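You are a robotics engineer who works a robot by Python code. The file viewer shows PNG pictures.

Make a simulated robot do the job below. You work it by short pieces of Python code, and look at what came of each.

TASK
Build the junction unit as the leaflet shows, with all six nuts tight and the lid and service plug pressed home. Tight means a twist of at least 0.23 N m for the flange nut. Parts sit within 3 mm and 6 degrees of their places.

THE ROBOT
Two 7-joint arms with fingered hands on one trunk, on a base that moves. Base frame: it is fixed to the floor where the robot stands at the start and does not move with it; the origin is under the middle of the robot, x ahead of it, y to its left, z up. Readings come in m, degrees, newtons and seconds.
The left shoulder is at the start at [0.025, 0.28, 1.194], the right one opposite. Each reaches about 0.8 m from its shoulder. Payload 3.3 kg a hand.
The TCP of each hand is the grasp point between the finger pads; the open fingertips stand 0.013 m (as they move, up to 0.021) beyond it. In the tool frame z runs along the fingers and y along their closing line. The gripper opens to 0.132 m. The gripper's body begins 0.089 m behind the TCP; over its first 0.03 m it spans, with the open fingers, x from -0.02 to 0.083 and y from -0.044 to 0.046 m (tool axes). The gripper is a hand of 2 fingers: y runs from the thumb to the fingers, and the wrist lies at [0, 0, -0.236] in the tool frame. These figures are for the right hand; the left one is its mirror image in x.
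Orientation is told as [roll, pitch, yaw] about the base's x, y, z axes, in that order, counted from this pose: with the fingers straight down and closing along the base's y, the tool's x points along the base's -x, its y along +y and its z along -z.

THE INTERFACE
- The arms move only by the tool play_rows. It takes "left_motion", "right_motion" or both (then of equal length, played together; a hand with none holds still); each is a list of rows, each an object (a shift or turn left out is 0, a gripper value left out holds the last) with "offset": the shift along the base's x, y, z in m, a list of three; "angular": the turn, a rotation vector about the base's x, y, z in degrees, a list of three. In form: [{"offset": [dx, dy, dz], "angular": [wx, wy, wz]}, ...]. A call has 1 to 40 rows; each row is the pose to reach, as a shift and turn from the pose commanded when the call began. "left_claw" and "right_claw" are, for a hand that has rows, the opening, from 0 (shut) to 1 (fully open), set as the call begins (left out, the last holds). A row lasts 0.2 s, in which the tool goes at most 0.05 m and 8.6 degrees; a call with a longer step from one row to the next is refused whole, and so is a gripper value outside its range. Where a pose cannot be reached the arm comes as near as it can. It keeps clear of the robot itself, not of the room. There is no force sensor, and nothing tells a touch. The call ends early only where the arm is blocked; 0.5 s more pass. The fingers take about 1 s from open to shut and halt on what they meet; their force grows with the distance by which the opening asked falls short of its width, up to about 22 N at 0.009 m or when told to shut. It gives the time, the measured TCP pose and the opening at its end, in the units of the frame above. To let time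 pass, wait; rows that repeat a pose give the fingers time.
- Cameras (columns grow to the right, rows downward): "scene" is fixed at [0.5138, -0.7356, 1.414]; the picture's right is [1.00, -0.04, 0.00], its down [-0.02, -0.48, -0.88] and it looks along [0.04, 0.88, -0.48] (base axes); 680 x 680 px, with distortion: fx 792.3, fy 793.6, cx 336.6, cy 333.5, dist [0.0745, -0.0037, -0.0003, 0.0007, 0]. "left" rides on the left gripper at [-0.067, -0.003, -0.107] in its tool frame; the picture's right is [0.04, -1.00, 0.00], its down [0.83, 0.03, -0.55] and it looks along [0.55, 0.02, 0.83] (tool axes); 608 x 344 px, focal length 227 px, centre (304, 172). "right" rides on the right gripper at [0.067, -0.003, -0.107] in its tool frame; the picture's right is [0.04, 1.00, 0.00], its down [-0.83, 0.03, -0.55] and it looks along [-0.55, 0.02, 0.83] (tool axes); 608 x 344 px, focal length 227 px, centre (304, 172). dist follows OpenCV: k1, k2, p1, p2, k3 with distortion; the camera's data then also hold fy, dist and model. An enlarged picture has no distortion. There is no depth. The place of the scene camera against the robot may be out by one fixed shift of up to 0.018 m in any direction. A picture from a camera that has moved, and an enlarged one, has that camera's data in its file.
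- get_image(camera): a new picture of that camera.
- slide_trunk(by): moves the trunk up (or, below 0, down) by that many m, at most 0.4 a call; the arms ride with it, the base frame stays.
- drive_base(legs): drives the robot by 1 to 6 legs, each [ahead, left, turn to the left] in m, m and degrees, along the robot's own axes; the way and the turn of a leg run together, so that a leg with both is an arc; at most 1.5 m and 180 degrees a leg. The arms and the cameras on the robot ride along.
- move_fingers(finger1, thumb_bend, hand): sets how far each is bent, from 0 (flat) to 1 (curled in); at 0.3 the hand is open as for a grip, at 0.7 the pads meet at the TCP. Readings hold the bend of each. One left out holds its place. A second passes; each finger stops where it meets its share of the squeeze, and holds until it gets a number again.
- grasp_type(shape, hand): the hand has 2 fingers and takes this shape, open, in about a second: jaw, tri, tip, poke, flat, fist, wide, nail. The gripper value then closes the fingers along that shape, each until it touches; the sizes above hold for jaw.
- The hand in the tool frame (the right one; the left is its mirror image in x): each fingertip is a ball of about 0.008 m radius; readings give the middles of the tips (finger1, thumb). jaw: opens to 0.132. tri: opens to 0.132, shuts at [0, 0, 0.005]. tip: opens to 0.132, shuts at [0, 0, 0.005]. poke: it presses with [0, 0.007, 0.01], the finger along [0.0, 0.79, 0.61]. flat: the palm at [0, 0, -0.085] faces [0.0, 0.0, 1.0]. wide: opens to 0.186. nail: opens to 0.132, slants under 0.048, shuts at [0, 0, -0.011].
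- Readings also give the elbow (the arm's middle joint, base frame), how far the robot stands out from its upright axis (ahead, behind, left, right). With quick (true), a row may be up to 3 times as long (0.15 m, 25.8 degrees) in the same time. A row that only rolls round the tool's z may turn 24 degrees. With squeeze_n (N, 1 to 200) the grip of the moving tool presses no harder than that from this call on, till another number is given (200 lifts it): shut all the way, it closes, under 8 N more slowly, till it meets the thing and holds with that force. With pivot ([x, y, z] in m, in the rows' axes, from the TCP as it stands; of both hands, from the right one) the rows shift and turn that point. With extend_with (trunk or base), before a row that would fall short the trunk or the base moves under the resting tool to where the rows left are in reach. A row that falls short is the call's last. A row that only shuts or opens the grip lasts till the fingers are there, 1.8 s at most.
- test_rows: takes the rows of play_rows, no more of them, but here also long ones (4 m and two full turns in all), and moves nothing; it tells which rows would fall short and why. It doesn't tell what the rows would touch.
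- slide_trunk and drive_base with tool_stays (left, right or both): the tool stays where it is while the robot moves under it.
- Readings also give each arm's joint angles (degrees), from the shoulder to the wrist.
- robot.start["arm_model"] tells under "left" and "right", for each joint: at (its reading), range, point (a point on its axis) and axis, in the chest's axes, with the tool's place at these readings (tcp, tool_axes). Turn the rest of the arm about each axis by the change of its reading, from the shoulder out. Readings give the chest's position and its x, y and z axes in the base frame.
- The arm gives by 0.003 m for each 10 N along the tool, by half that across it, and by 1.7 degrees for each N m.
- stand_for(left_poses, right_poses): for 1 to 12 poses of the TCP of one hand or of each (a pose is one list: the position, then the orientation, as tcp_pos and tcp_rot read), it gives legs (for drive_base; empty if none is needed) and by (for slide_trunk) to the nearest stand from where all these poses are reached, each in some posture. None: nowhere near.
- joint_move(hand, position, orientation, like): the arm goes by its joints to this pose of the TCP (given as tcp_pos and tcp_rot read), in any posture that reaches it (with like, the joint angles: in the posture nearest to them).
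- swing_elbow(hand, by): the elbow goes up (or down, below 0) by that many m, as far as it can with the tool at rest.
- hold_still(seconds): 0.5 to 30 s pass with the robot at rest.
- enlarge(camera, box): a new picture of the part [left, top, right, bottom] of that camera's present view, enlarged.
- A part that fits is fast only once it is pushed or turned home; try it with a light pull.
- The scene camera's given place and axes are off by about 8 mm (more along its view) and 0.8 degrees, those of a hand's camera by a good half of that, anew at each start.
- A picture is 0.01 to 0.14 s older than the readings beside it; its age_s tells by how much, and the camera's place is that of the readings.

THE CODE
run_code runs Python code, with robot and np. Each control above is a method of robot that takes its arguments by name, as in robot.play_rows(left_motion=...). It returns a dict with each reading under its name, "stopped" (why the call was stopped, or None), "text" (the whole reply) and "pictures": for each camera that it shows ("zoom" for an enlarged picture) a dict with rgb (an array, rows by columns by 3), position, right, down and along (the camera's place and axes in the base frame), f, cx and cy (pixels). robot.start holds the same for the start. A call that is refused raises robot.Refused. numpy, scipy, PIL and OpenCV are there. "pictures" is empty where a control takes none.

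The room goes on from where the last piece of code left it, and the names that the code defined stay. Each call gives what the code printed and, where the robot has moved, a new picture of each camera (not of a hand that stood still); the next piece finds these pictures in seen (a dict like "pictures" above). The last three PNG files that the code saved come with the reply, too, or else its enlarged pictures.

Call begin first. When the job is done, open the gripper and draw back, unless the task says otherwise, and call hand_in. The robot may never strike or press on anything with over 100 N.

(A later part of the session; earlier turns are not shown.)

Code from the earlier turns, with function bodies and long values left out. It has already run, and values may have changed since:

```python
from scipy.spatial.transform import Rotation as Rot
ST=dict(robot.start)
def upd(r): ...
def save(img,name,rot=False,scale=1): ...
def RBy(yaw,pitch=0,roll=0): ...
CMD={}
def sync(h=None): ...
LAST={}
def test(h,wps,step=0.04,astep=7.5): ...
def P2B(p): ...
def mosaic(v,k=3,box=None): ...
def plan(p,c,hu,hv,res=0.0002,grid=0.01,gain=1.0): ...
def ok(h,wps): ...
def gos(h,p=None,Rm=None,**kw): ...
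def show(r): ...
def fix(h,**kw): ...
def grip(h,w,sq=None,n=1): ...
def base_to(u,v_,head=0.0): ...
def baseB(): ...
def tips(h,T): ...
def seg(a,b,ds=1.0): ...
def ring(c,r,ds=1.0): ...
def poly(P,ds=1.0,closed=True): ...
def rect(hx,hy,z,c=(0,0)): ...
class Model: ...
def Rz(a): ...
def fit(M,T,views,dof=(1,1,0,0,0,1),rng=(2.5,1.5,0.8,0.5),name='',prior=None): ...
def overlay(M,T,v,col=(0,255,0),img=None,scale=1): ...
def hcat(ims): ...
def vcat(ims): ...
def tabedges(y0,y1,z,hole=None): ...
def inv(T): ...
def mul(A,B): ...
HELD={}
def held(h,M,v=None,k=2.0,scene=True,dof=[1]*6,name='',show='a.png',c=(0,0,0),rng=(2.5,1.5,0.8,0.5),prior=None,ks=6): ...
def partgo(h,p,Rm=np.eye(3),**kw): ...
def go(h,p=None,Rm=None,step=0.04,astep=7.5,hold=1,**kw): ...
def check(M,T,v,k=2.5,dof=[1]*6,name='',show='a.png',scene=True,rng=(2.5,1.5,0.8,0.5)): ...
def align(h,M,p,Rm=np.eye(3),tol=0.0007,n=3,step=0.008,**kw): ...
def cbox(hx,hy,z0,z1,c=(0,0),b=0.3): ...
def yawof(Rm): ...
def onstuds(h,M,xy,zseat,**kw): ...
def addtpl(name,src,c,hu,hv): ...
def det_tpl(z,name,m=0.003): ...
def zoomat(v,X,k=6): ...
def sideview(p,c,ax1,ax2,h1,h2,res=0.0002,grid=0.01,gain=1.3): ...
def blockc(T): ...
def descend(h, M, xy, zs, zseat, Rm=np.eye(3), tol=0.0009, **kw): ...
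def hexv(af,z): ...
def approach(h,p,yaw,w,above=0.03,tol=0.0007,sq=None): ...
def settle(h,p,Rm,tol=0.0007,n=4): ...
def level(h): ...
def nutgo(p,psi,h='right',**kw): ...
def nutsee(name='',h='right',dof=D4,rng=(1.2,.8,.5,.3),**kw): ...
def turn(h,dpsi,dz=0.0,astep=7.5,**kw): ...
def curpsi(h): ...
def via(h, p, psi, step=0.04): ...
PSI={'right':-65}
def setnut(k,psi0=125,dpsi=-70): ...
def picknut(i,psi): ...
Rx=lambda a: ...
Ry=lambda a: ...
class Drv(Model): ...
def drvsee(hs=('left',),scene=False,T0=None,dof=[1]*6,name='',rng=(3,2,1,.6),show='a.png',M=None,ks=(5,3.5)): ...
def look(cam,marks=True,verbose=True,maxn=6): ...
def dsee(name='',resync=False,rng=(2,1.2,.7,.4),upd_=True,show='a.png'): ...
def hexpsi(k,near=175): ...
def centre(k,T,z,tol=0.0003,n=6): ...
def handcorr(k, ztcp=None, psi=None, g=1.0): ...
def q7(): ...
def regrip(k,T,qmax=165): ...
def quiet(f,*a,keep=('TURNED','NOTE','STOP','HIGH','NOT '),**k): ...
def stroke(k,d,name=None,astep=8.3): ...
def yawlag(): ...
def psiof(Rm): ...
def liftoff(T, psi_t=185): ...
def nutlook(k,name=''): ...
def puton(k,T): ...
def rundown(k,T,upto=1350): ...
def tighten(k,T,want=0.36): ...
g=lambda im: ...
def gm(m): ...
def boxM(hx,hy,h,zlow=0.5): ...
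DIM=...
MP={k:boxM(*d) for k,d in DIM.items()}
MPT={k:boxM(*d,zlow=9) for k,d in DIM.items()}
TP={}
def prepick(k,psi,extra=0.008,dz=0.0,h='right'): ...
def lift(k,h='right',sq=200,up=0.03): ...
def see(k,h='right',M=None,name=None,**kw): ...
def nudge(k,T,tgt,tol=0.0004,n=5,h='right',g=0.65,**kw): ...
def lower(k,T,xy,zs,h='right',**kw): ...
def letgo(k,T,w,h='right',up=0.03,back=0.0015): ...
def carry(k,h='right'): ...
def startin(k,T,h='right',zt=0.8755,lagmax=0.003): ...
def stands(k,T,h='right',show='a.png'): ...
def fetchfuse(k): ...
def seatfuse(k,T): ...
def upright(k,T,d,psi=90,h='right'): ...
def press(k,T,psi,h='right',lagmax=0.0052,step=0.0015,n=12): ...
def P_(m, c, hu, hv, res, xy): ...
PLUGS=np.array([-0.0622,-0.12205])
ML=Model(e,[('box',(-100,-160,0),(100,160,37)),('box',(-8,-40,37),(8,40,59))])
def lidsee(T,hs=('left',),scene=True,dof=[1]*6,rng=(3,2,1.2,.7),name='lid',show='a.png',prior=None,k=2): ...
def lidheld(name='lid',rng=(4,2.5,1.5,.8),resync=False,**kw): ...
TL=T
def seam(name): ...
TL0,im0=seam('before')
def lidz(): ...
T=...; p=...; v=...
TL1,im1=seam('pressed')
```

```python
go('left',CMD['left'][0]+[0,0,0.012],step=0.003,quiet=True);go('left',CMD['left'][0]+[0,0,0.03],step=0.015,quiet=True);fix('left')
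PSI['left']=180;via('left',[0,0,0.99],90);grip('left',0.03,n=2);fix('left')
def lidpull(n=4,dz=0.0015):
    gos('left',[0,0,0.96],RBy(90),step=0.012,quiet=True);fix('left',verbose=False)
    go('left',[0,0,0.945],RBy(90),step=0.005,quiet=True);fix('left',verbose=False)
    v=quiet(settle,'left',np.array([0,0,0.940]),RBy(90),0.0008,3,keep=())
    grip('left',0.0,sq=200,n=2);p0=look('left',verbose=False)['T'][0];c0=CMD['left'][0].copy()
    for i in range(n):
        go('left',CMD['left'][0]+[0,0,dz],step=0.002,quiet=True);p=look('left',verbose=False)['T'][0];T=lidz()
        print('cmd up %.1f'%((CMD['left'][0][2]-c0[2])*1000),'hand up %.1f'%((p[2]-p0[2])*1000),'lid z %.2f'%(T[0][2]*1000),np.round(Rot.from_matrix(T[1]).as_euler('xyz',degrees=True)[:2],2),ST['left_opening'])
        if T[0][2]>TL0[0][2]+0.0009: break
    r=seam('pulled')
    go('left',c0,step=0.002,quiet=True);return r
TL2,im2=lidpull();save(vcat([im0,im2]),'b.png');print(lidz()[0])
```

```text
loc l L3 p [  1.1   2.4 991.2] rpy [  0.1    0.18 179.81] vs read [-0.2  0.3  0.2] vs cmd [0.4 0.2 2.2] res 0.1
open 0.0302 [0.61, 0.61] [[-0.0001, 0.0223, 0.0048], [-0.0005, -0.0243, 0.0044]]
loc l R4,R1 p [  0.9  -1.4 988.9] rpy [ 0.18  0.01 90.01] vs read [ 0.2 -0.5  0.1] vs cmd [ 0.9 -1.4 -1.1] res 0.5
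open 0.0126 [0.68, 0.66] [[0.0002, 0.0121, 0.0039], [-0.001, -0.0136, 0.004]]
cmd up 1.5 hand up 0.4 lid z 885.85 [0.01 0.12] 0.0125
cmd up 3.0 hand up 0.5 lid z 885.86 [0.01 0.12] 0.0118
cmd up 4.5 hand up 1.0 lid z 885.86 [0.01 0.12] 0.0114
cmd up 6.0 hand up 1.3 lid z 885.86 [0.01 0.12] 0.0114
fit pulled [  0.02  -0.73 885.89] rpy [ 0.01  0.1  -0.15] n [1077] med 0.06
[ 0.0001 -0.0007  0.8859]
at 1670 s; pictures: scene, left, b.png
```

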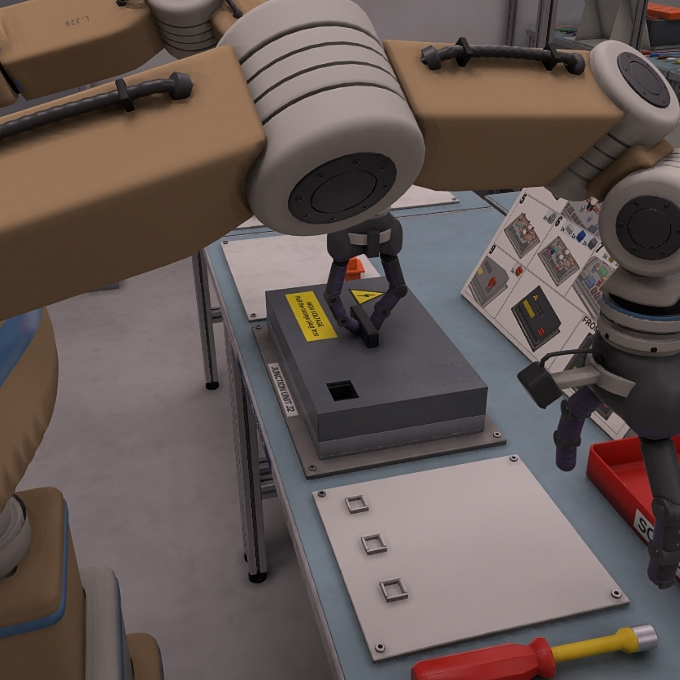

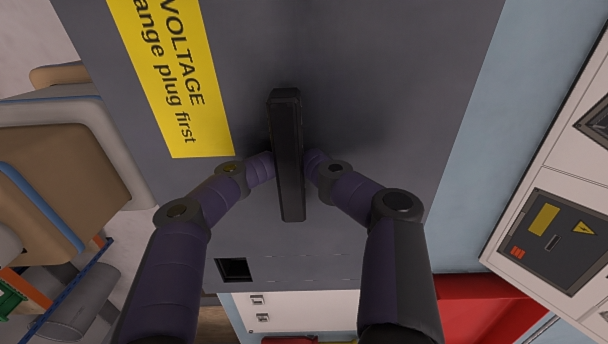

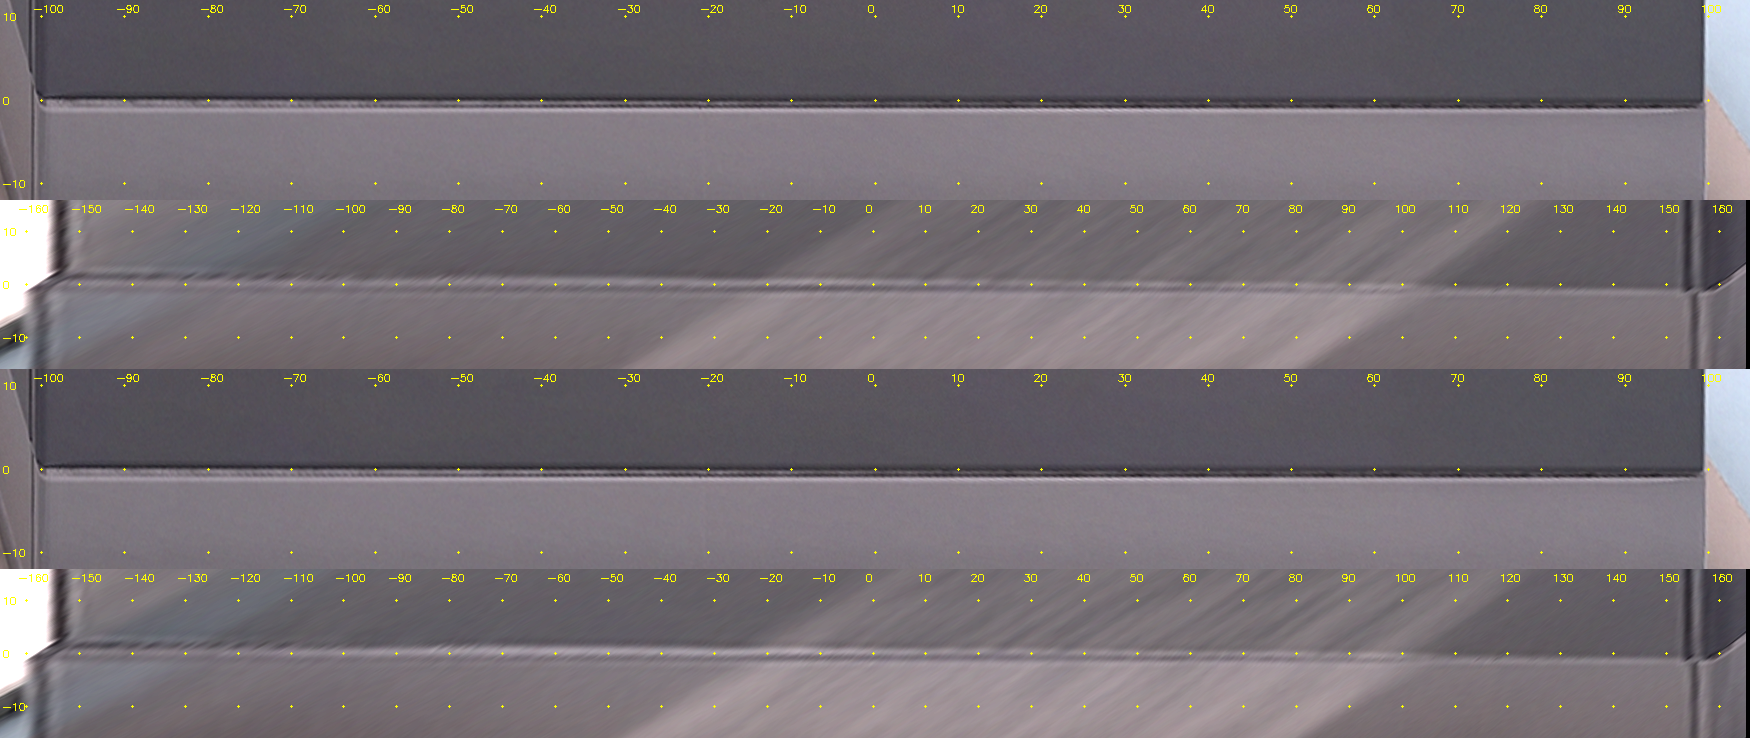

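```python
grip('left',0.032,n=2)
go('left',CMD['left'][0]+[0,0,0.012],step=0.004,quiet=True);go('left',CMD['left'][0]+[0,0,0.06],step=0.02,quiet=True)
show(upd(robot.slide_trunk(by=0.08)));sync()
base_to(-0.40,-0.16);fix('left');fix('right')
for p in ([0.08,-0.52,1.05],[0.08,-0.48,1.05]):
    if ok('right',[(p,RBy(0))]): go('right',p,RBy(0),quiet=True);break
print(P2B(ST['right_elbow']))
print(test('left',[([-0.062,-0.122,1.03],RBy(90)),([-0.062,-0.122,0.94],RBy(90))])[:300])
PSI['left']=90;grip('left',0.09);via('left',[0.066,0.292,1.0],90)
gos('left',[0.066,0.292,0.94],RBy(90),quiet=True);v=fix('left');mQ1=mosaic(v,4,[228,60,380,200])
via('left',[0.066,0.292,0.94],180);v=fix('left');mQ2=mosaic(v,4,[228,60,380,200])
s=look('scene');mQs=zoomat(s,np.array([0.066,0.292,0.88]),6)
save(hcat([mQ1['rgb'],mQ2['rgb'],mQs['rgb']]),'a.png')
save(hcat([plan(mQ2,(0.066,0.292,0.8845),0.035,0.035,0.00012),plan(mQ1,(0.066,0.292,0.8845),0.035,0.035,0.00012),plan(mQ2,(0.066,0.292,0.9043),0.035,0.035,0.00012)]),'b.png')
```

```text
open 0.0329 [0.6, 0.6] [[-0.0002, 0.0241, 0.0043], [-0.0008, -0.0255, 0.0048]]
t 1674.5 None [] chest [-0.4704 -0.157   1.3088] head 0.8399815152864569 [-0.592, 0.168]
base [-0.4021 -0.1668  0.84  ] None
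loc l R3 p [  76.7   -7.5 1091.6] rpy [ 0.32 -0.   89.9 ] vs read [ 0.4 -0.2  0.2] vs cmd [0.2 0.  0.2] res 0.2
loc r R4,R3,U3 p [ 137.3 -458.1 1079.9] rpy [ 0.09  0.12 -0.03] vs read [0.3 0.2 0. ] vs cmd [0.4 1.  0.3] res 0.4
[-0.1234 -0.5682  1.392 ]
every row is in reach
open 0.0863 [0.43, 0.44] [[-0.0005, 0.0532, 0.0052], [0.0001, -0.054, 0.0048]]
loc l L3,U4 p [ 64.7 292.6 941.4] rpy [ 0.02 -0.16 89.82] vs read [-0.6  0.2 -0.7] vs cmd [-1.3  0.6  1.4] res 1.2
loc l L3,L4 p [ 67.  292.3 939.1] rpy [   0.11   -0.18 -179.72] vs read [ 0.6  0.9 -0.1] vs cmd [ 1.   0.3 -0.9] res 0.2
at 1687 s; pictures: scene, right, left, a.png, b.png
```

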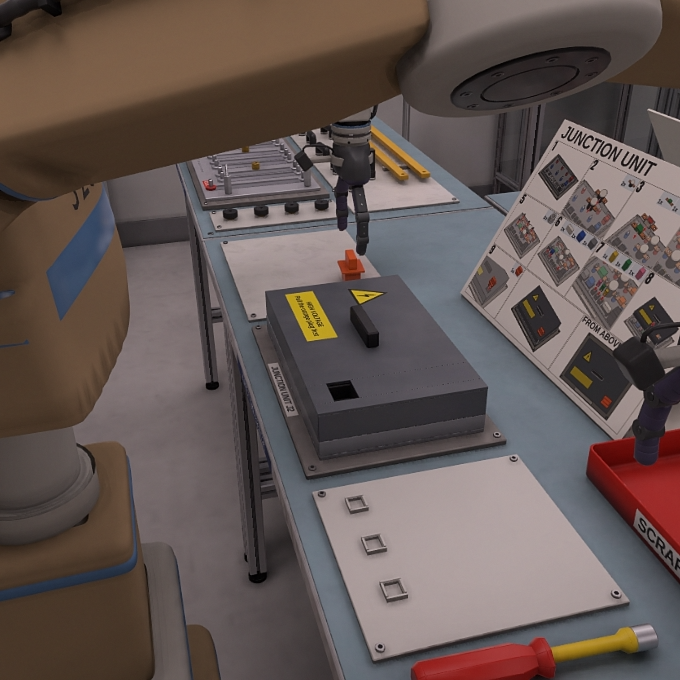

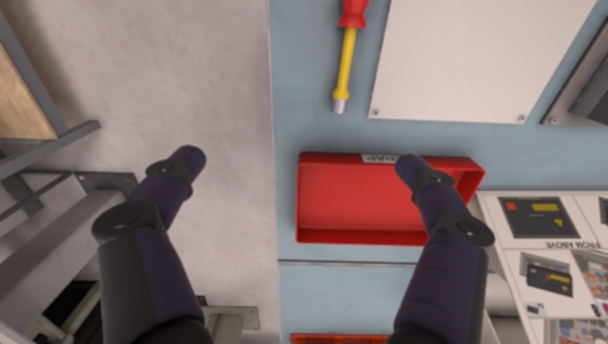

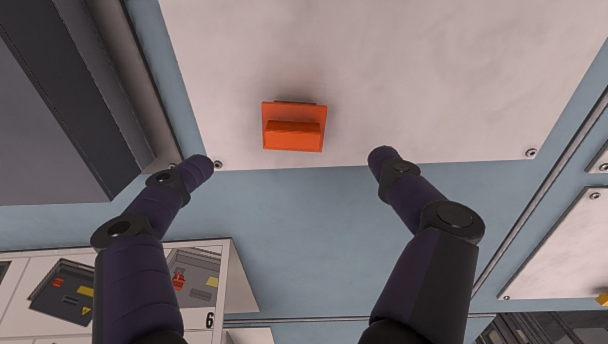

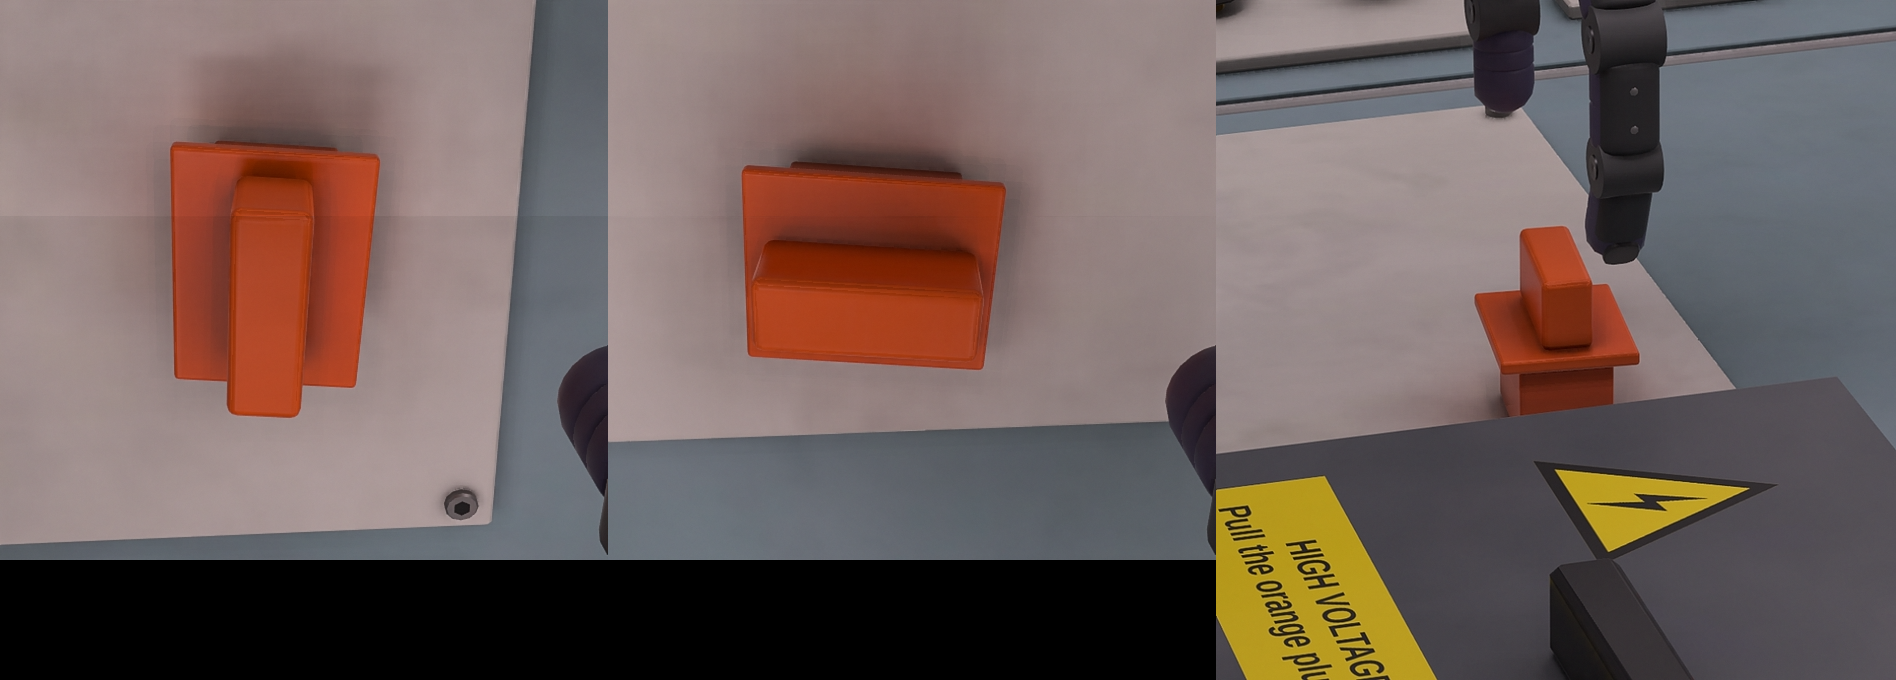

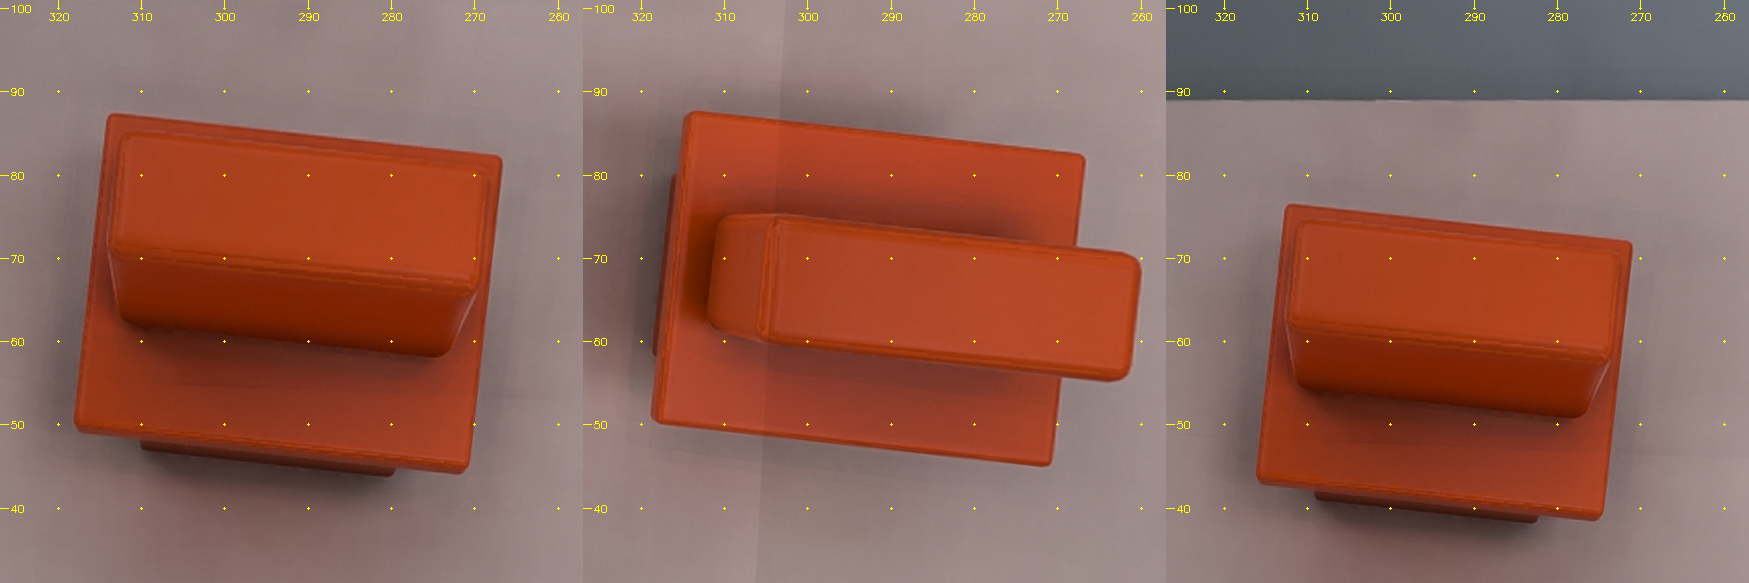

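```python
e=poly(rect(18.75,23.75,27.6))+poly(rect(6.5,19.5,47.5))+poly(rect(12.85,17.85,0.3))
for x,y,_ in rect(12.8,17.8,0): e.append(seg((x,y,1),(x,y,23)))
e2=poly(rect(18.75,23.75,27.6))+poly(rect(6.5,19.5,47.5))
so=[('box',(-13,-18,0),(13,18,24)),('box',(-19,-24,24),(19,24,28)),('box',(-7,-20,28),(7,20,48))]
MP['plug']=Model(e,so);MPT['plug']=Model(e2,so);DIM['plug']=(7,20,48)
TP['plug']=fit(MP['plug'],(np.array([0.066,0.2925,0.8565]),Rz(-6)),[mQ1,mQ2,mQs],dof=[1,1,1,0,0,1],rng=(1.2,.8,.5,.3),name='plug')
save(hcat([overlay(MP['plug'],TP['plug'],m) for m in (mQ1,mQ2,mQs)]),'b.png')
PSI['left']=180
T=prepick('plug',90,extra=0.012,dz=-0.0015,h='left')
```

```text
fit plug [ 66.16 292.45 857.15] rpy [ 0.    0.   -6.23] n [285, 314, 303] med 0.07
open 0.0258 [0.64, 0.62] [[-0.0004, 0.0179, 0.0054], [-0.0003, -0.0209, 0.0042]]
loc l U4,L1 p [ 68.2 292.7 911.3] rpy [ 0.   -0.29 83.85] vs read [ 0.4  0.9 -0.9] vs cmd [2.1 0.2 1.7] res 0.2
loc l U4,L1 p [ 65.5 291.4 903.7] rpy [-0.38  0.24 83.3 ] vs read [-0.2 -0.1 -0.5] vs cmd [-0.6 -1.1  0. ] res 0.2
loc l U4,L1 p [ 66.1 292.5 902.7] rpy [-0.34  0.27 83.26] vs read [-0.1 -0.2  0.3] vs cmd [ 0.1  0.4 -1. ] res 0.2
loc l U4,L1 p [ 66.3 292.7 904. ] rpy [-0.38  0.26 83.28] vs read [ 0.4 -0.  -0.1] vs cmd [0.1 0.2 0.6] res 0.1
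fit plug [ 66.16 292.55 857.25] rpy [ 0.    0.   -6.48] n [251, 285] med 0.07
in hand [-0.06  0.39 46.75]
at 1697 s; pictures: scene, left, b.png, a.png
```

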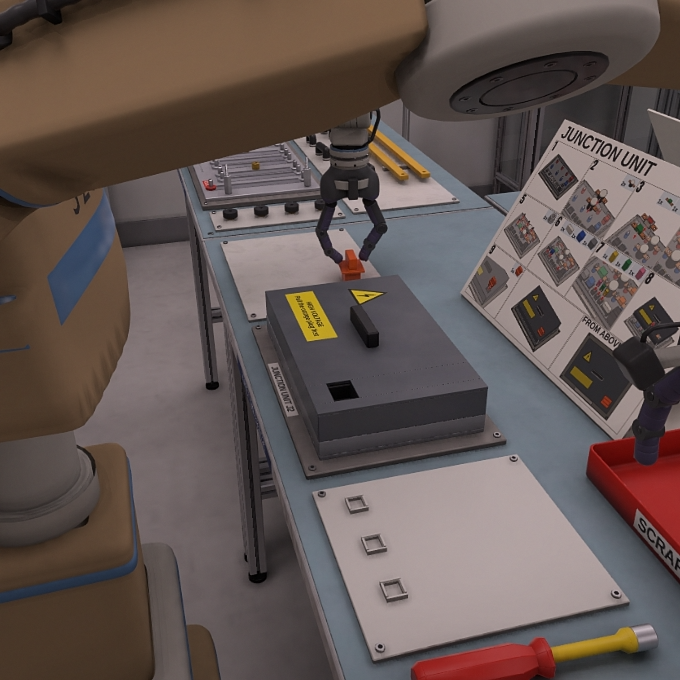

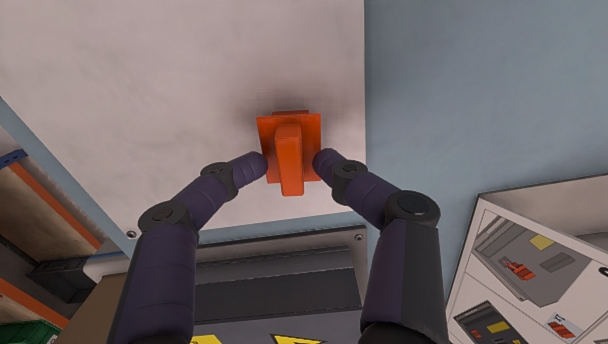

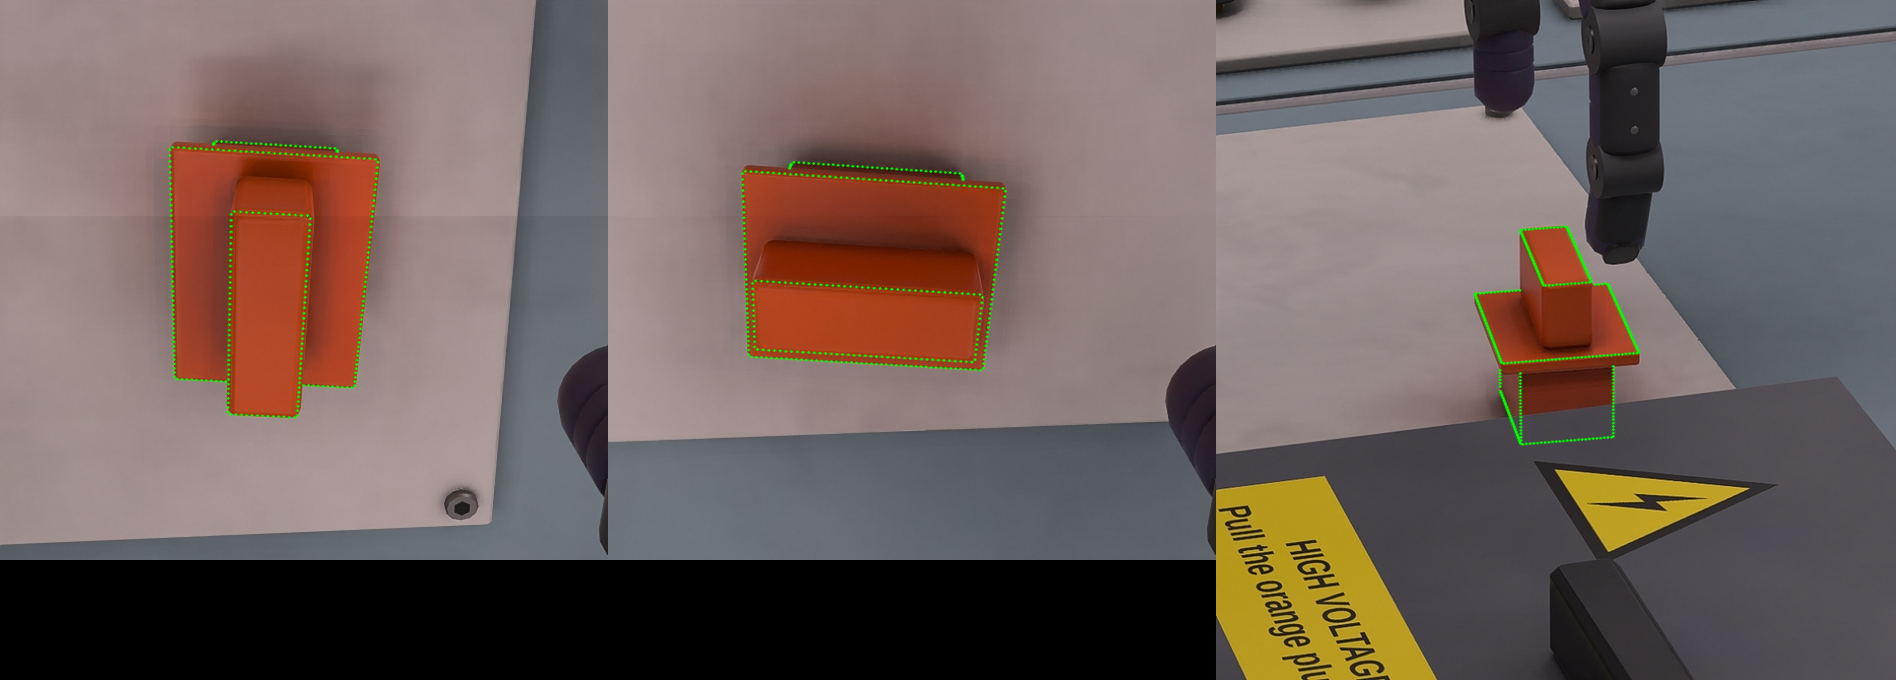

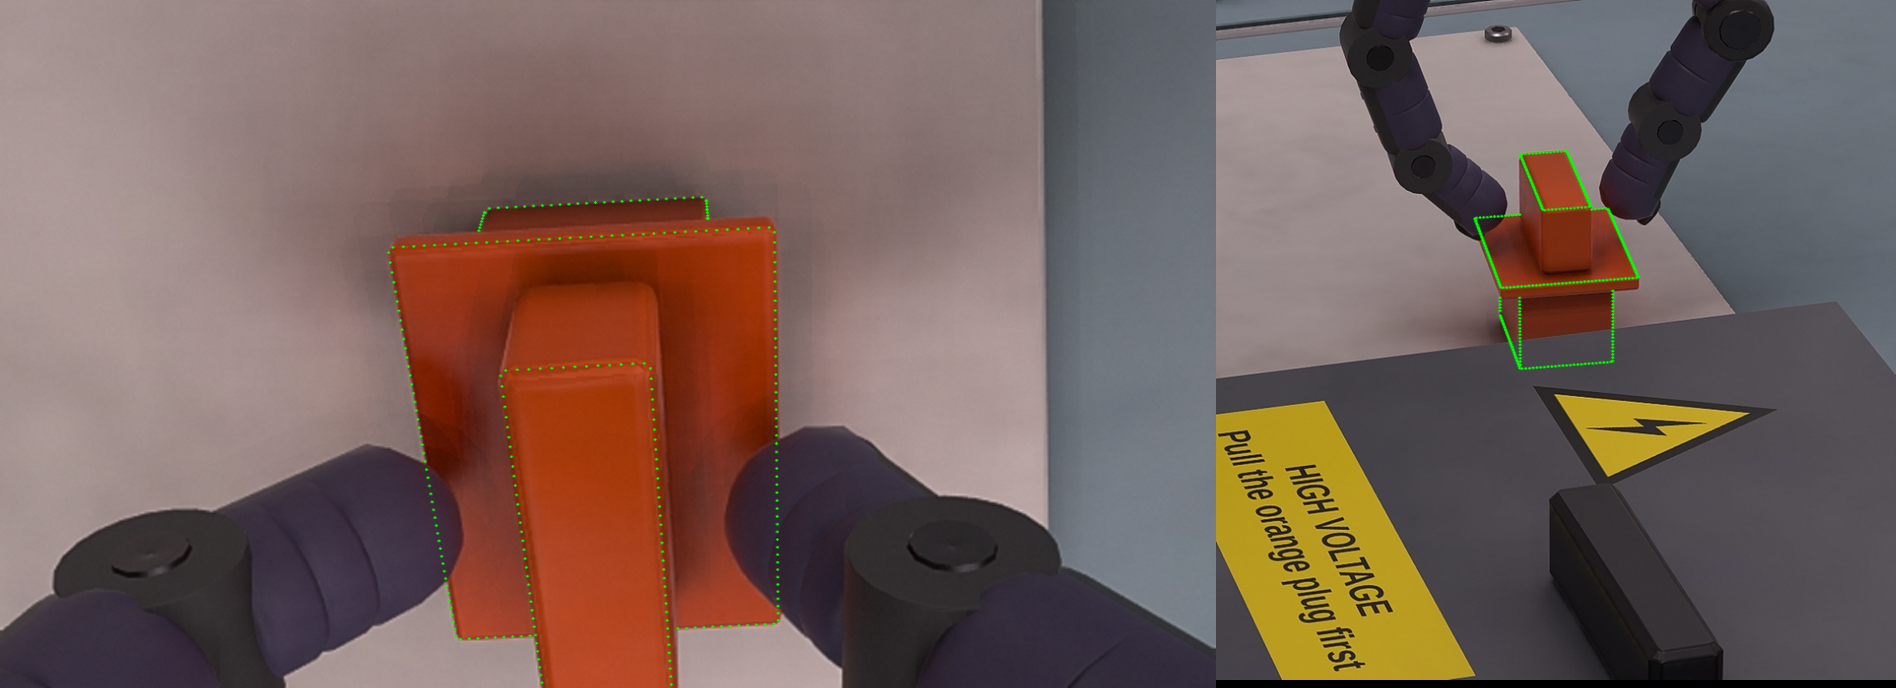

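```python
def see(k,h='right',M=None,name=None,**kw):
    v=look(h,verbose=False);LAST['v']=v
    T=quiet(held,h,M or MP[k],v=v,k=2.5,name=k,c=(0,0,0.032),rng=(1.5,1.0,.6,.4),prior=[.05,.05,.1,.3,.3,.1],keep=(),**kw)
    print('  ',name or k,'p',np.round(T[0]*1000,2),'rpy',np.round(Rot.from_matrix(T[1]).as_euler('xyz',degrees=True),1),'inhand z %.1f'%(HELD[h][0][2]*1000),'hand z %.1f cmd %.1f'%(v['T'][0][2]*1000,CMD[h][0][2]*1000),'open',ST[h+'_opening'],'n',v['n'])
    return T
go('left',CMD['left'][0]+[0,0,-0.001],step=0.002,quiet=True);HELD['left']=mul(inv(look('left',verbose=False)['T']),T)
grip('left',0.0,sq=200,n=2)
go('left',CMD['left'][0]+[0,0,0.012],step=0.003,quiet=True);go('left',CMD['left'][0]+[0,0,0.05],step=0.015,quiet=True)
T=held('left',MP['plug'],k=2.5,name='plug',c=(0,0,0.032),rng=(2.5,1.5,.8,.4))
partgo('left',[0.05,0.29,0.97],np.eye(3),step=0.025);partgo('left',[*PLUGS,0.97],np.eye(3),step=0.03);fix('left');T=see('plug','left')
partgo('left',[*PLUGS,0.94],step=0.012);fix('left');T=see('plug','left')
partgo('left',[*PLUGS,0.929],step=0.005);fix('left');T=see('plug','left')
T,good=nudge('plug',T,[*PLUGS,0.926],tol=0.0005,h='left');print(good)
```

```text
open 0.0083 [0.68, 0.67] [[0.0, 0.0104, 0.0055], [0.0003, -0.0133, 0.0035]]
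loc l L1 p [ 67.1 291.  964.9] rpy [-0.39  0.32 83.33] vs read [-0.1  0.3 -0.1] vs cmd [ 0.8 -1.7 -0.1] res 0.1
fit plug [ 67.45 291.41 919.74] rpy [ 0.44 -0.25 -6.48] n [242, 341] med 0.09
  slip mm [ 0.14 -0.25 -0.75] deg [ 0.17 -0.52  0.07] open 0.0083
loc l R3,R1 p [ -63.2 -120.9 1019.1] rpy [ 0.02  0.81 89.97] vs read [ 0.2 -0.3  1. ] vs cmd [-0.9  1.2  3.9] res 0.7
   plug p [ -62.71 -120.87  973.78] rpy [ 0.1 -0.7  0.3] inhand z 45.3 hand z 1019.1 cmd 1019.1 open 0.0083 n 2
loc l R3,R1 p [ -62.4 -120.4  981.9] rpy [ 0.67  0.55 89.94] vs read [ 0.5 -0.6  0.2] vs cmd [-0.2  1.6 -3.4] res 0.3
   plug p [ -62.63 -120.31  936.13] rpy [-0.5  0.8  0.2] inhand z 45.7 hand z 981.9 cmd 981.9 open 0.0083 n 2
loc l R3,R1 p [ -62.  -123.3  974.4] rpy [-0.12  0.18 89.62] vs read [0.2 0.1 0.6] vs cmd [ 0.5 -0.8 -0.3] res 0.4
   plug p [ -61.45 -122.74  929.09] rpy [0.6 0.  0.2] inhand z 45.3 hand z 974.4 cmd 974.4 open 0.0083 n 2
   plug p [ -61.94 -122.98  925.99] rpy [-0.   0.  -0.1] inhand z 45.7 hand z 971.7 cmd 971.6 open 0.0083 n 2
   plug p [ -62.03 -121.62  925.5 ] rpy [ 0.  -0.1 -0.1] inhand z 45.5 hand z 971.0 cmd 971.7 open 0.0083 n 2
True
at 1710 s; pictures: scene, left, a.png
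```

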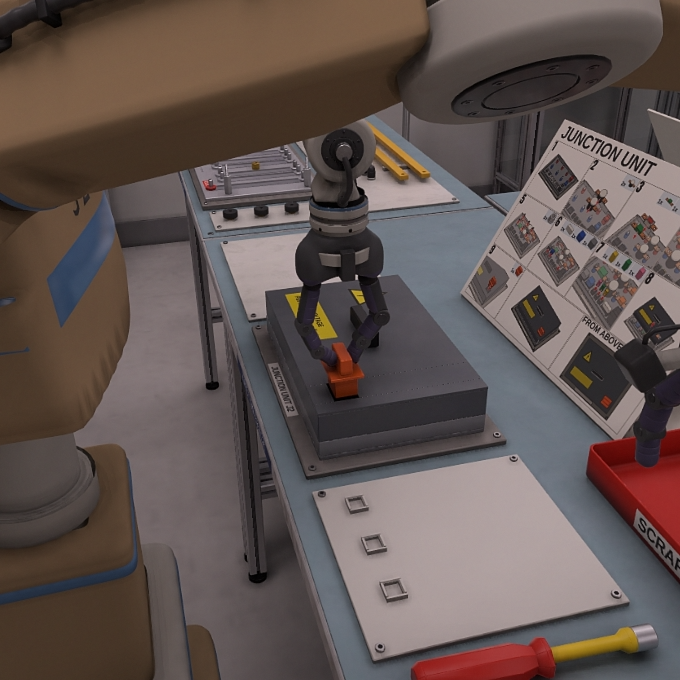

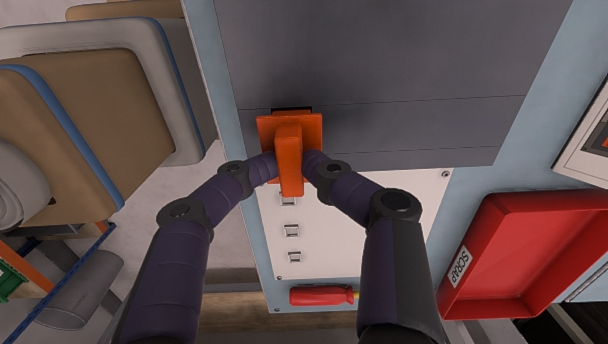

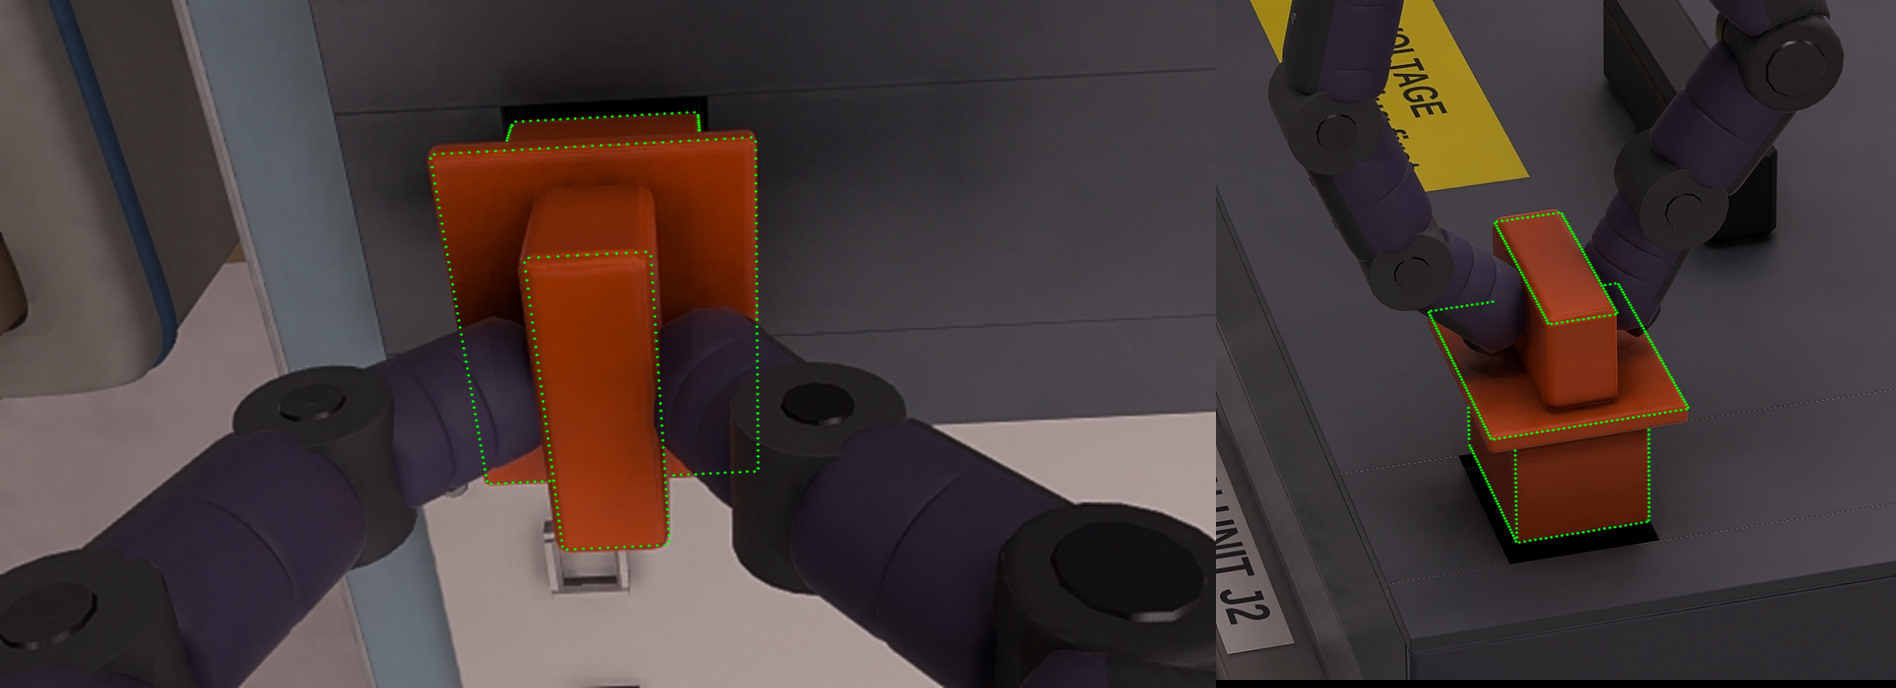

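```python
for z in (0.922,0.919,0.916,0.913,0.910,0.907,0.904,0.901):
    e=np.array([*PLUGS,z])-T[0]
    if z<0.914: e[:2]=PLUGS-(T[0]+T[1]@[0,0,0.042])[:2]
    go('left',CMD['left'][0]+e*[.5,.5,1],step=0.002,quiet=True);T=see('plug','left',M=MP['plug'] if z>0.92 else MPT['plug'])
    lag=LAST['v']['T'][0][2]-CMD['left'][0][2]
    if lag>0.0028 or np.abs(T[1][:2,2]).max()>0.05: break
```

```text
plug p [ -61.98 -121.82  922.14] rpy [ 0.8 -0.1  0.2] inhand z 45.4 hand z 967.5 cmd 968.2 open 0.0083 n 2
   plug p [ -63.23 -120.35  919.46] rpy [ 1.9 -0.4  0.4] inhand z 45.2 hand z 964.7 cmd 965.0 open 0.0083 n 3
   plug p [ -61.7  -121.14  915.86] rpy [ 2.4 -0.3  0.3] inhand z 45.1 hand z 961.0 cmd 961.6 open 0.0083 n 3
   plug p [ -62.   -120.86  913.15] rpy [ 2.2 -0.4  0.4] inhand z 45.1 hand z 958.3 cmd 958.7 open 0.0083 n 3
   plug p [ -62.17 -120.98  908.64] rpy [ 2.3 -0.5  0.6] inhand z 45.2 hand z 953.9 cmd 955.5 open 0.0083 n 3
   plug p [ -62.12 -121.03  908.23] rpy [ 1.8 -0.7  0.5] inhand z 45.2 hand z 953.4 cmd 953.9 open 0.0083 n 3
   plug p [ -61.94 -120.41  903.81] rpy [ 1.8 -0.4  0.3] inhand z 45.2 hand z 949.0 cmd 949.7 open 0.0083 n 3
   plug p [ -61.79 -120.87  900.84] rpy [ 1.9 -0.4  0.3] inhand z 45.1 hand z 946.0 cmd 946.9 open 0.0083 n 3
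at 1716 s; pictures: scene, left, a.png
```

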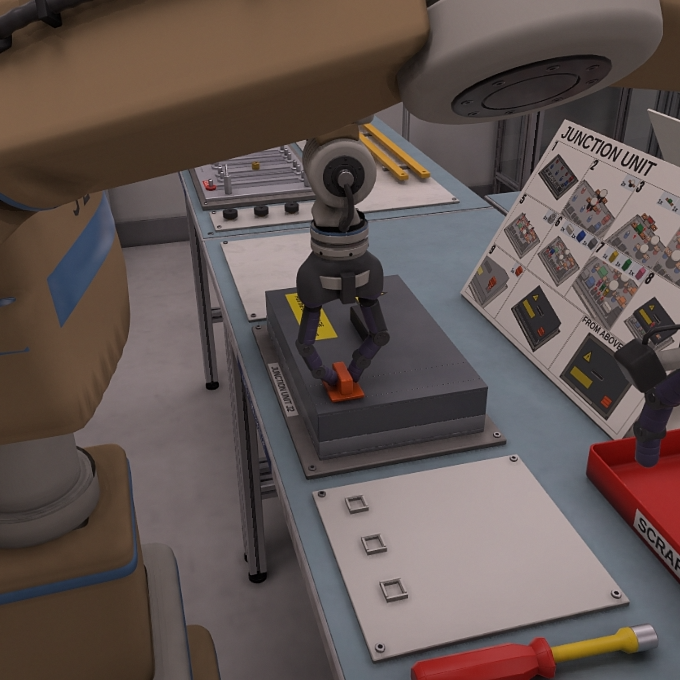

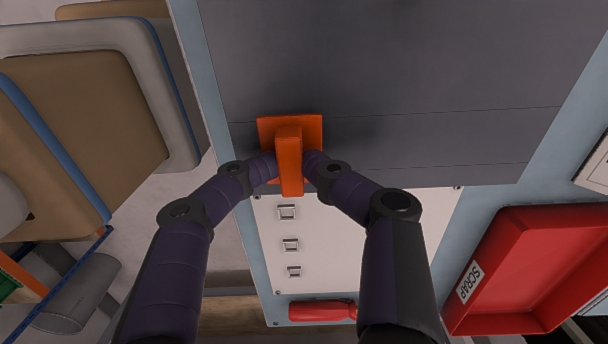

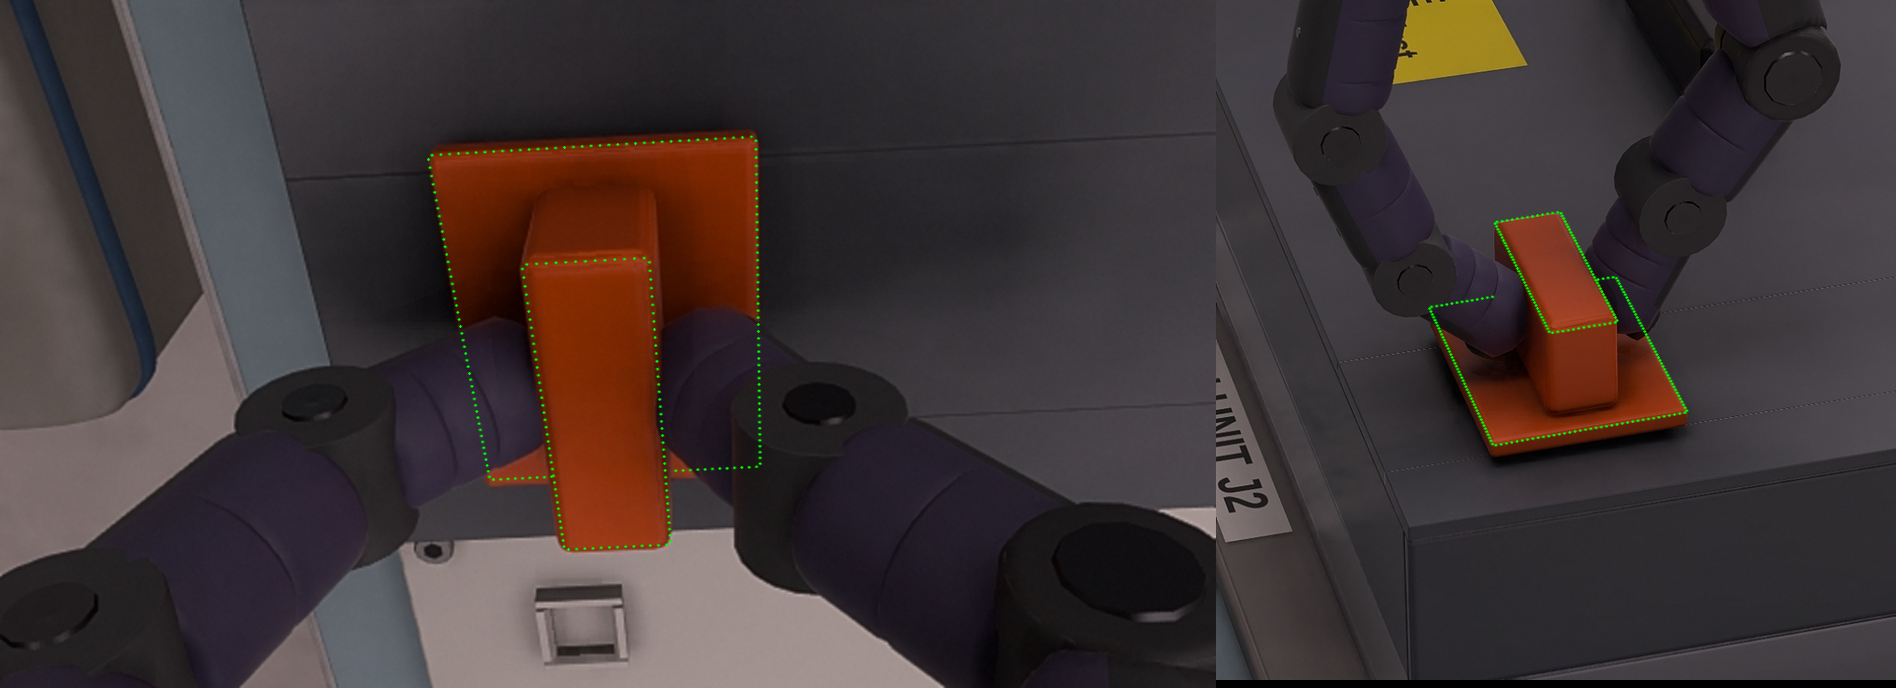

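```python
go('left',CMD['left'][0]+[0,0,-0.002],step=0.002,quiet=True);T=see('plug','left',M=MPT['plug'])
grip('left',0.028,n=2)
go('left',CMD['left'][0]+[0,0,0.010],step=0.004,quiet=True);go('left',CMD['left'][0]+[0,0,0.022],step=0.012,quiet=True);fix('left')
def plugsee(name,hand=True,dof=[1]*6,show='a.png'):
    X=np.array([*PLUGS,0.932]);vs=[zoomat(look('scene'),X,6)]
    if hand: vs.append(zoomat(look('left',verbose=False),X,3))
    T=quiet(fit,MPT['plug'],(np.array([*PLUGS,0.9]),np.eye(3)),vs,dof=dof,rng=(1.6,1,.6,.4),prior=[1,1,.02,.3,.3,.1],keep=())
    print(name,np.round(T[0]*1000,2),np.round(Rot.from_matrix(T[1]).as_euler('xyz',degrees=True),1))
    if show: save(hcat([overlay(MPT['plug'],T,x) for x in vs]),show)
    return T
T=plugsee('released')
grip('left',0.0,sq=200,n=2)
gos('left',[*PLUGS,0.968],RBy(90),step=0.01,quiet=True);fix('left',verbose=False)
v=quiet(settle,'left',np.array([*PLUGS,0.9625]),RBy(90),0.0006,3,keep=());p=v['T'][0]
for i in range(9):
    e=(PLUGS-p[:2])*0.5 if i else np.zeros(2)
    go('left',CMD['left'][0]+[e[0],e[1],-0.002],step=0.002,quiet=True);v=look('left',verbose=False);p=v['T'][0];lag=p[2]-CMD['left'][0][2]
    T=plugsee('hand %s lag %.1f plug'%(np.round(p*1000,1),lag*1000),hand=False,dof=[0,0,1,0,0,0],show='b.png')
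    if lag>0.0088: break
go('left',CMD['left'][0]+[0,0,0.012],step=0.003,quiet=True);go('left',CMD['left'][0]+[0,0,0.015],step=0.012,quiet=True);fix('left');grip('left',0.03,n=2)
T=plugsee('pressed',show='c.png')
```

```text
plug p [ -61.44 -120.55  899.16] rpy [ 1.9 -0.3  0.1] inhand z 45.2 hand z 944.4 cmd 944.9 open 0.0083 n 3
open 0.0281 [0.61, 0.61] [[-0.0002, 0.0218, 0.0052], [-0.0003, -0.0232, 0.0051]]
loc l R2,R3,R1 p [ -63.  -121.6  975.9] rpy [-0.17  0.18 89.62] vs read [-0.2 -0.4 -0.8] vs cmd [-1.   0.9 -0.9] res 0.4
released [ -61.74 -121.9   899.39] [-0.1  0.1  0.1]
open 0.0 [0.71, 0.7] [[-0.0001, 0.0058, 0.0054], [-0.0005, -0.0044, 0.004]]
hand [ -62.5 -122.7  961.2] lag 0.3 plug [ -62.2  -122.05  899.5 ] [0. 0. 0.]
hand [ -62.6 -122.7  960.8] lag 1.8 plug [ -62.2  -122.05  899.56] [0. 0. 0.]
hand [ -62.2 -122.6  960.5] lag 3.6 plug [ -62.2  -122.05  899.57] [0. 0. 0.]
hand [ -62.4 -122.6  960.4] lag 5.4 plug [ -62.2  -122.05  899.55] [0. 0. 0.]
hand [ -61.8 -122.6  960.1] lag 7.1 plug [ -62.2  -122.05  899.55] [0. 0. 0.]
hand [ -61.8 -122.5  959.9] lag 8.9 plug [ -62.2  -122.05  899.57] [0. 0. 0.]
loc l R3,R1 p [ -60.7 -119.4  976.9] rpy [ 0.24 -0.02 90.17] vs read [-0.  -0.2 -0.8] vs cmd [ 1.9  1.1 -1. ] res 0.5
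open 0.0294 [0.61, 0.61] [[-0.0001, 0.0231, 0.0051], [-0.0004, -0.0236, 0.0046]]
pressed [ -62.06 -121.85  899.56] [0.1 0.1 0.1]
at 1731 s; pictures: scene, left, a.png, b.png, c.png
```

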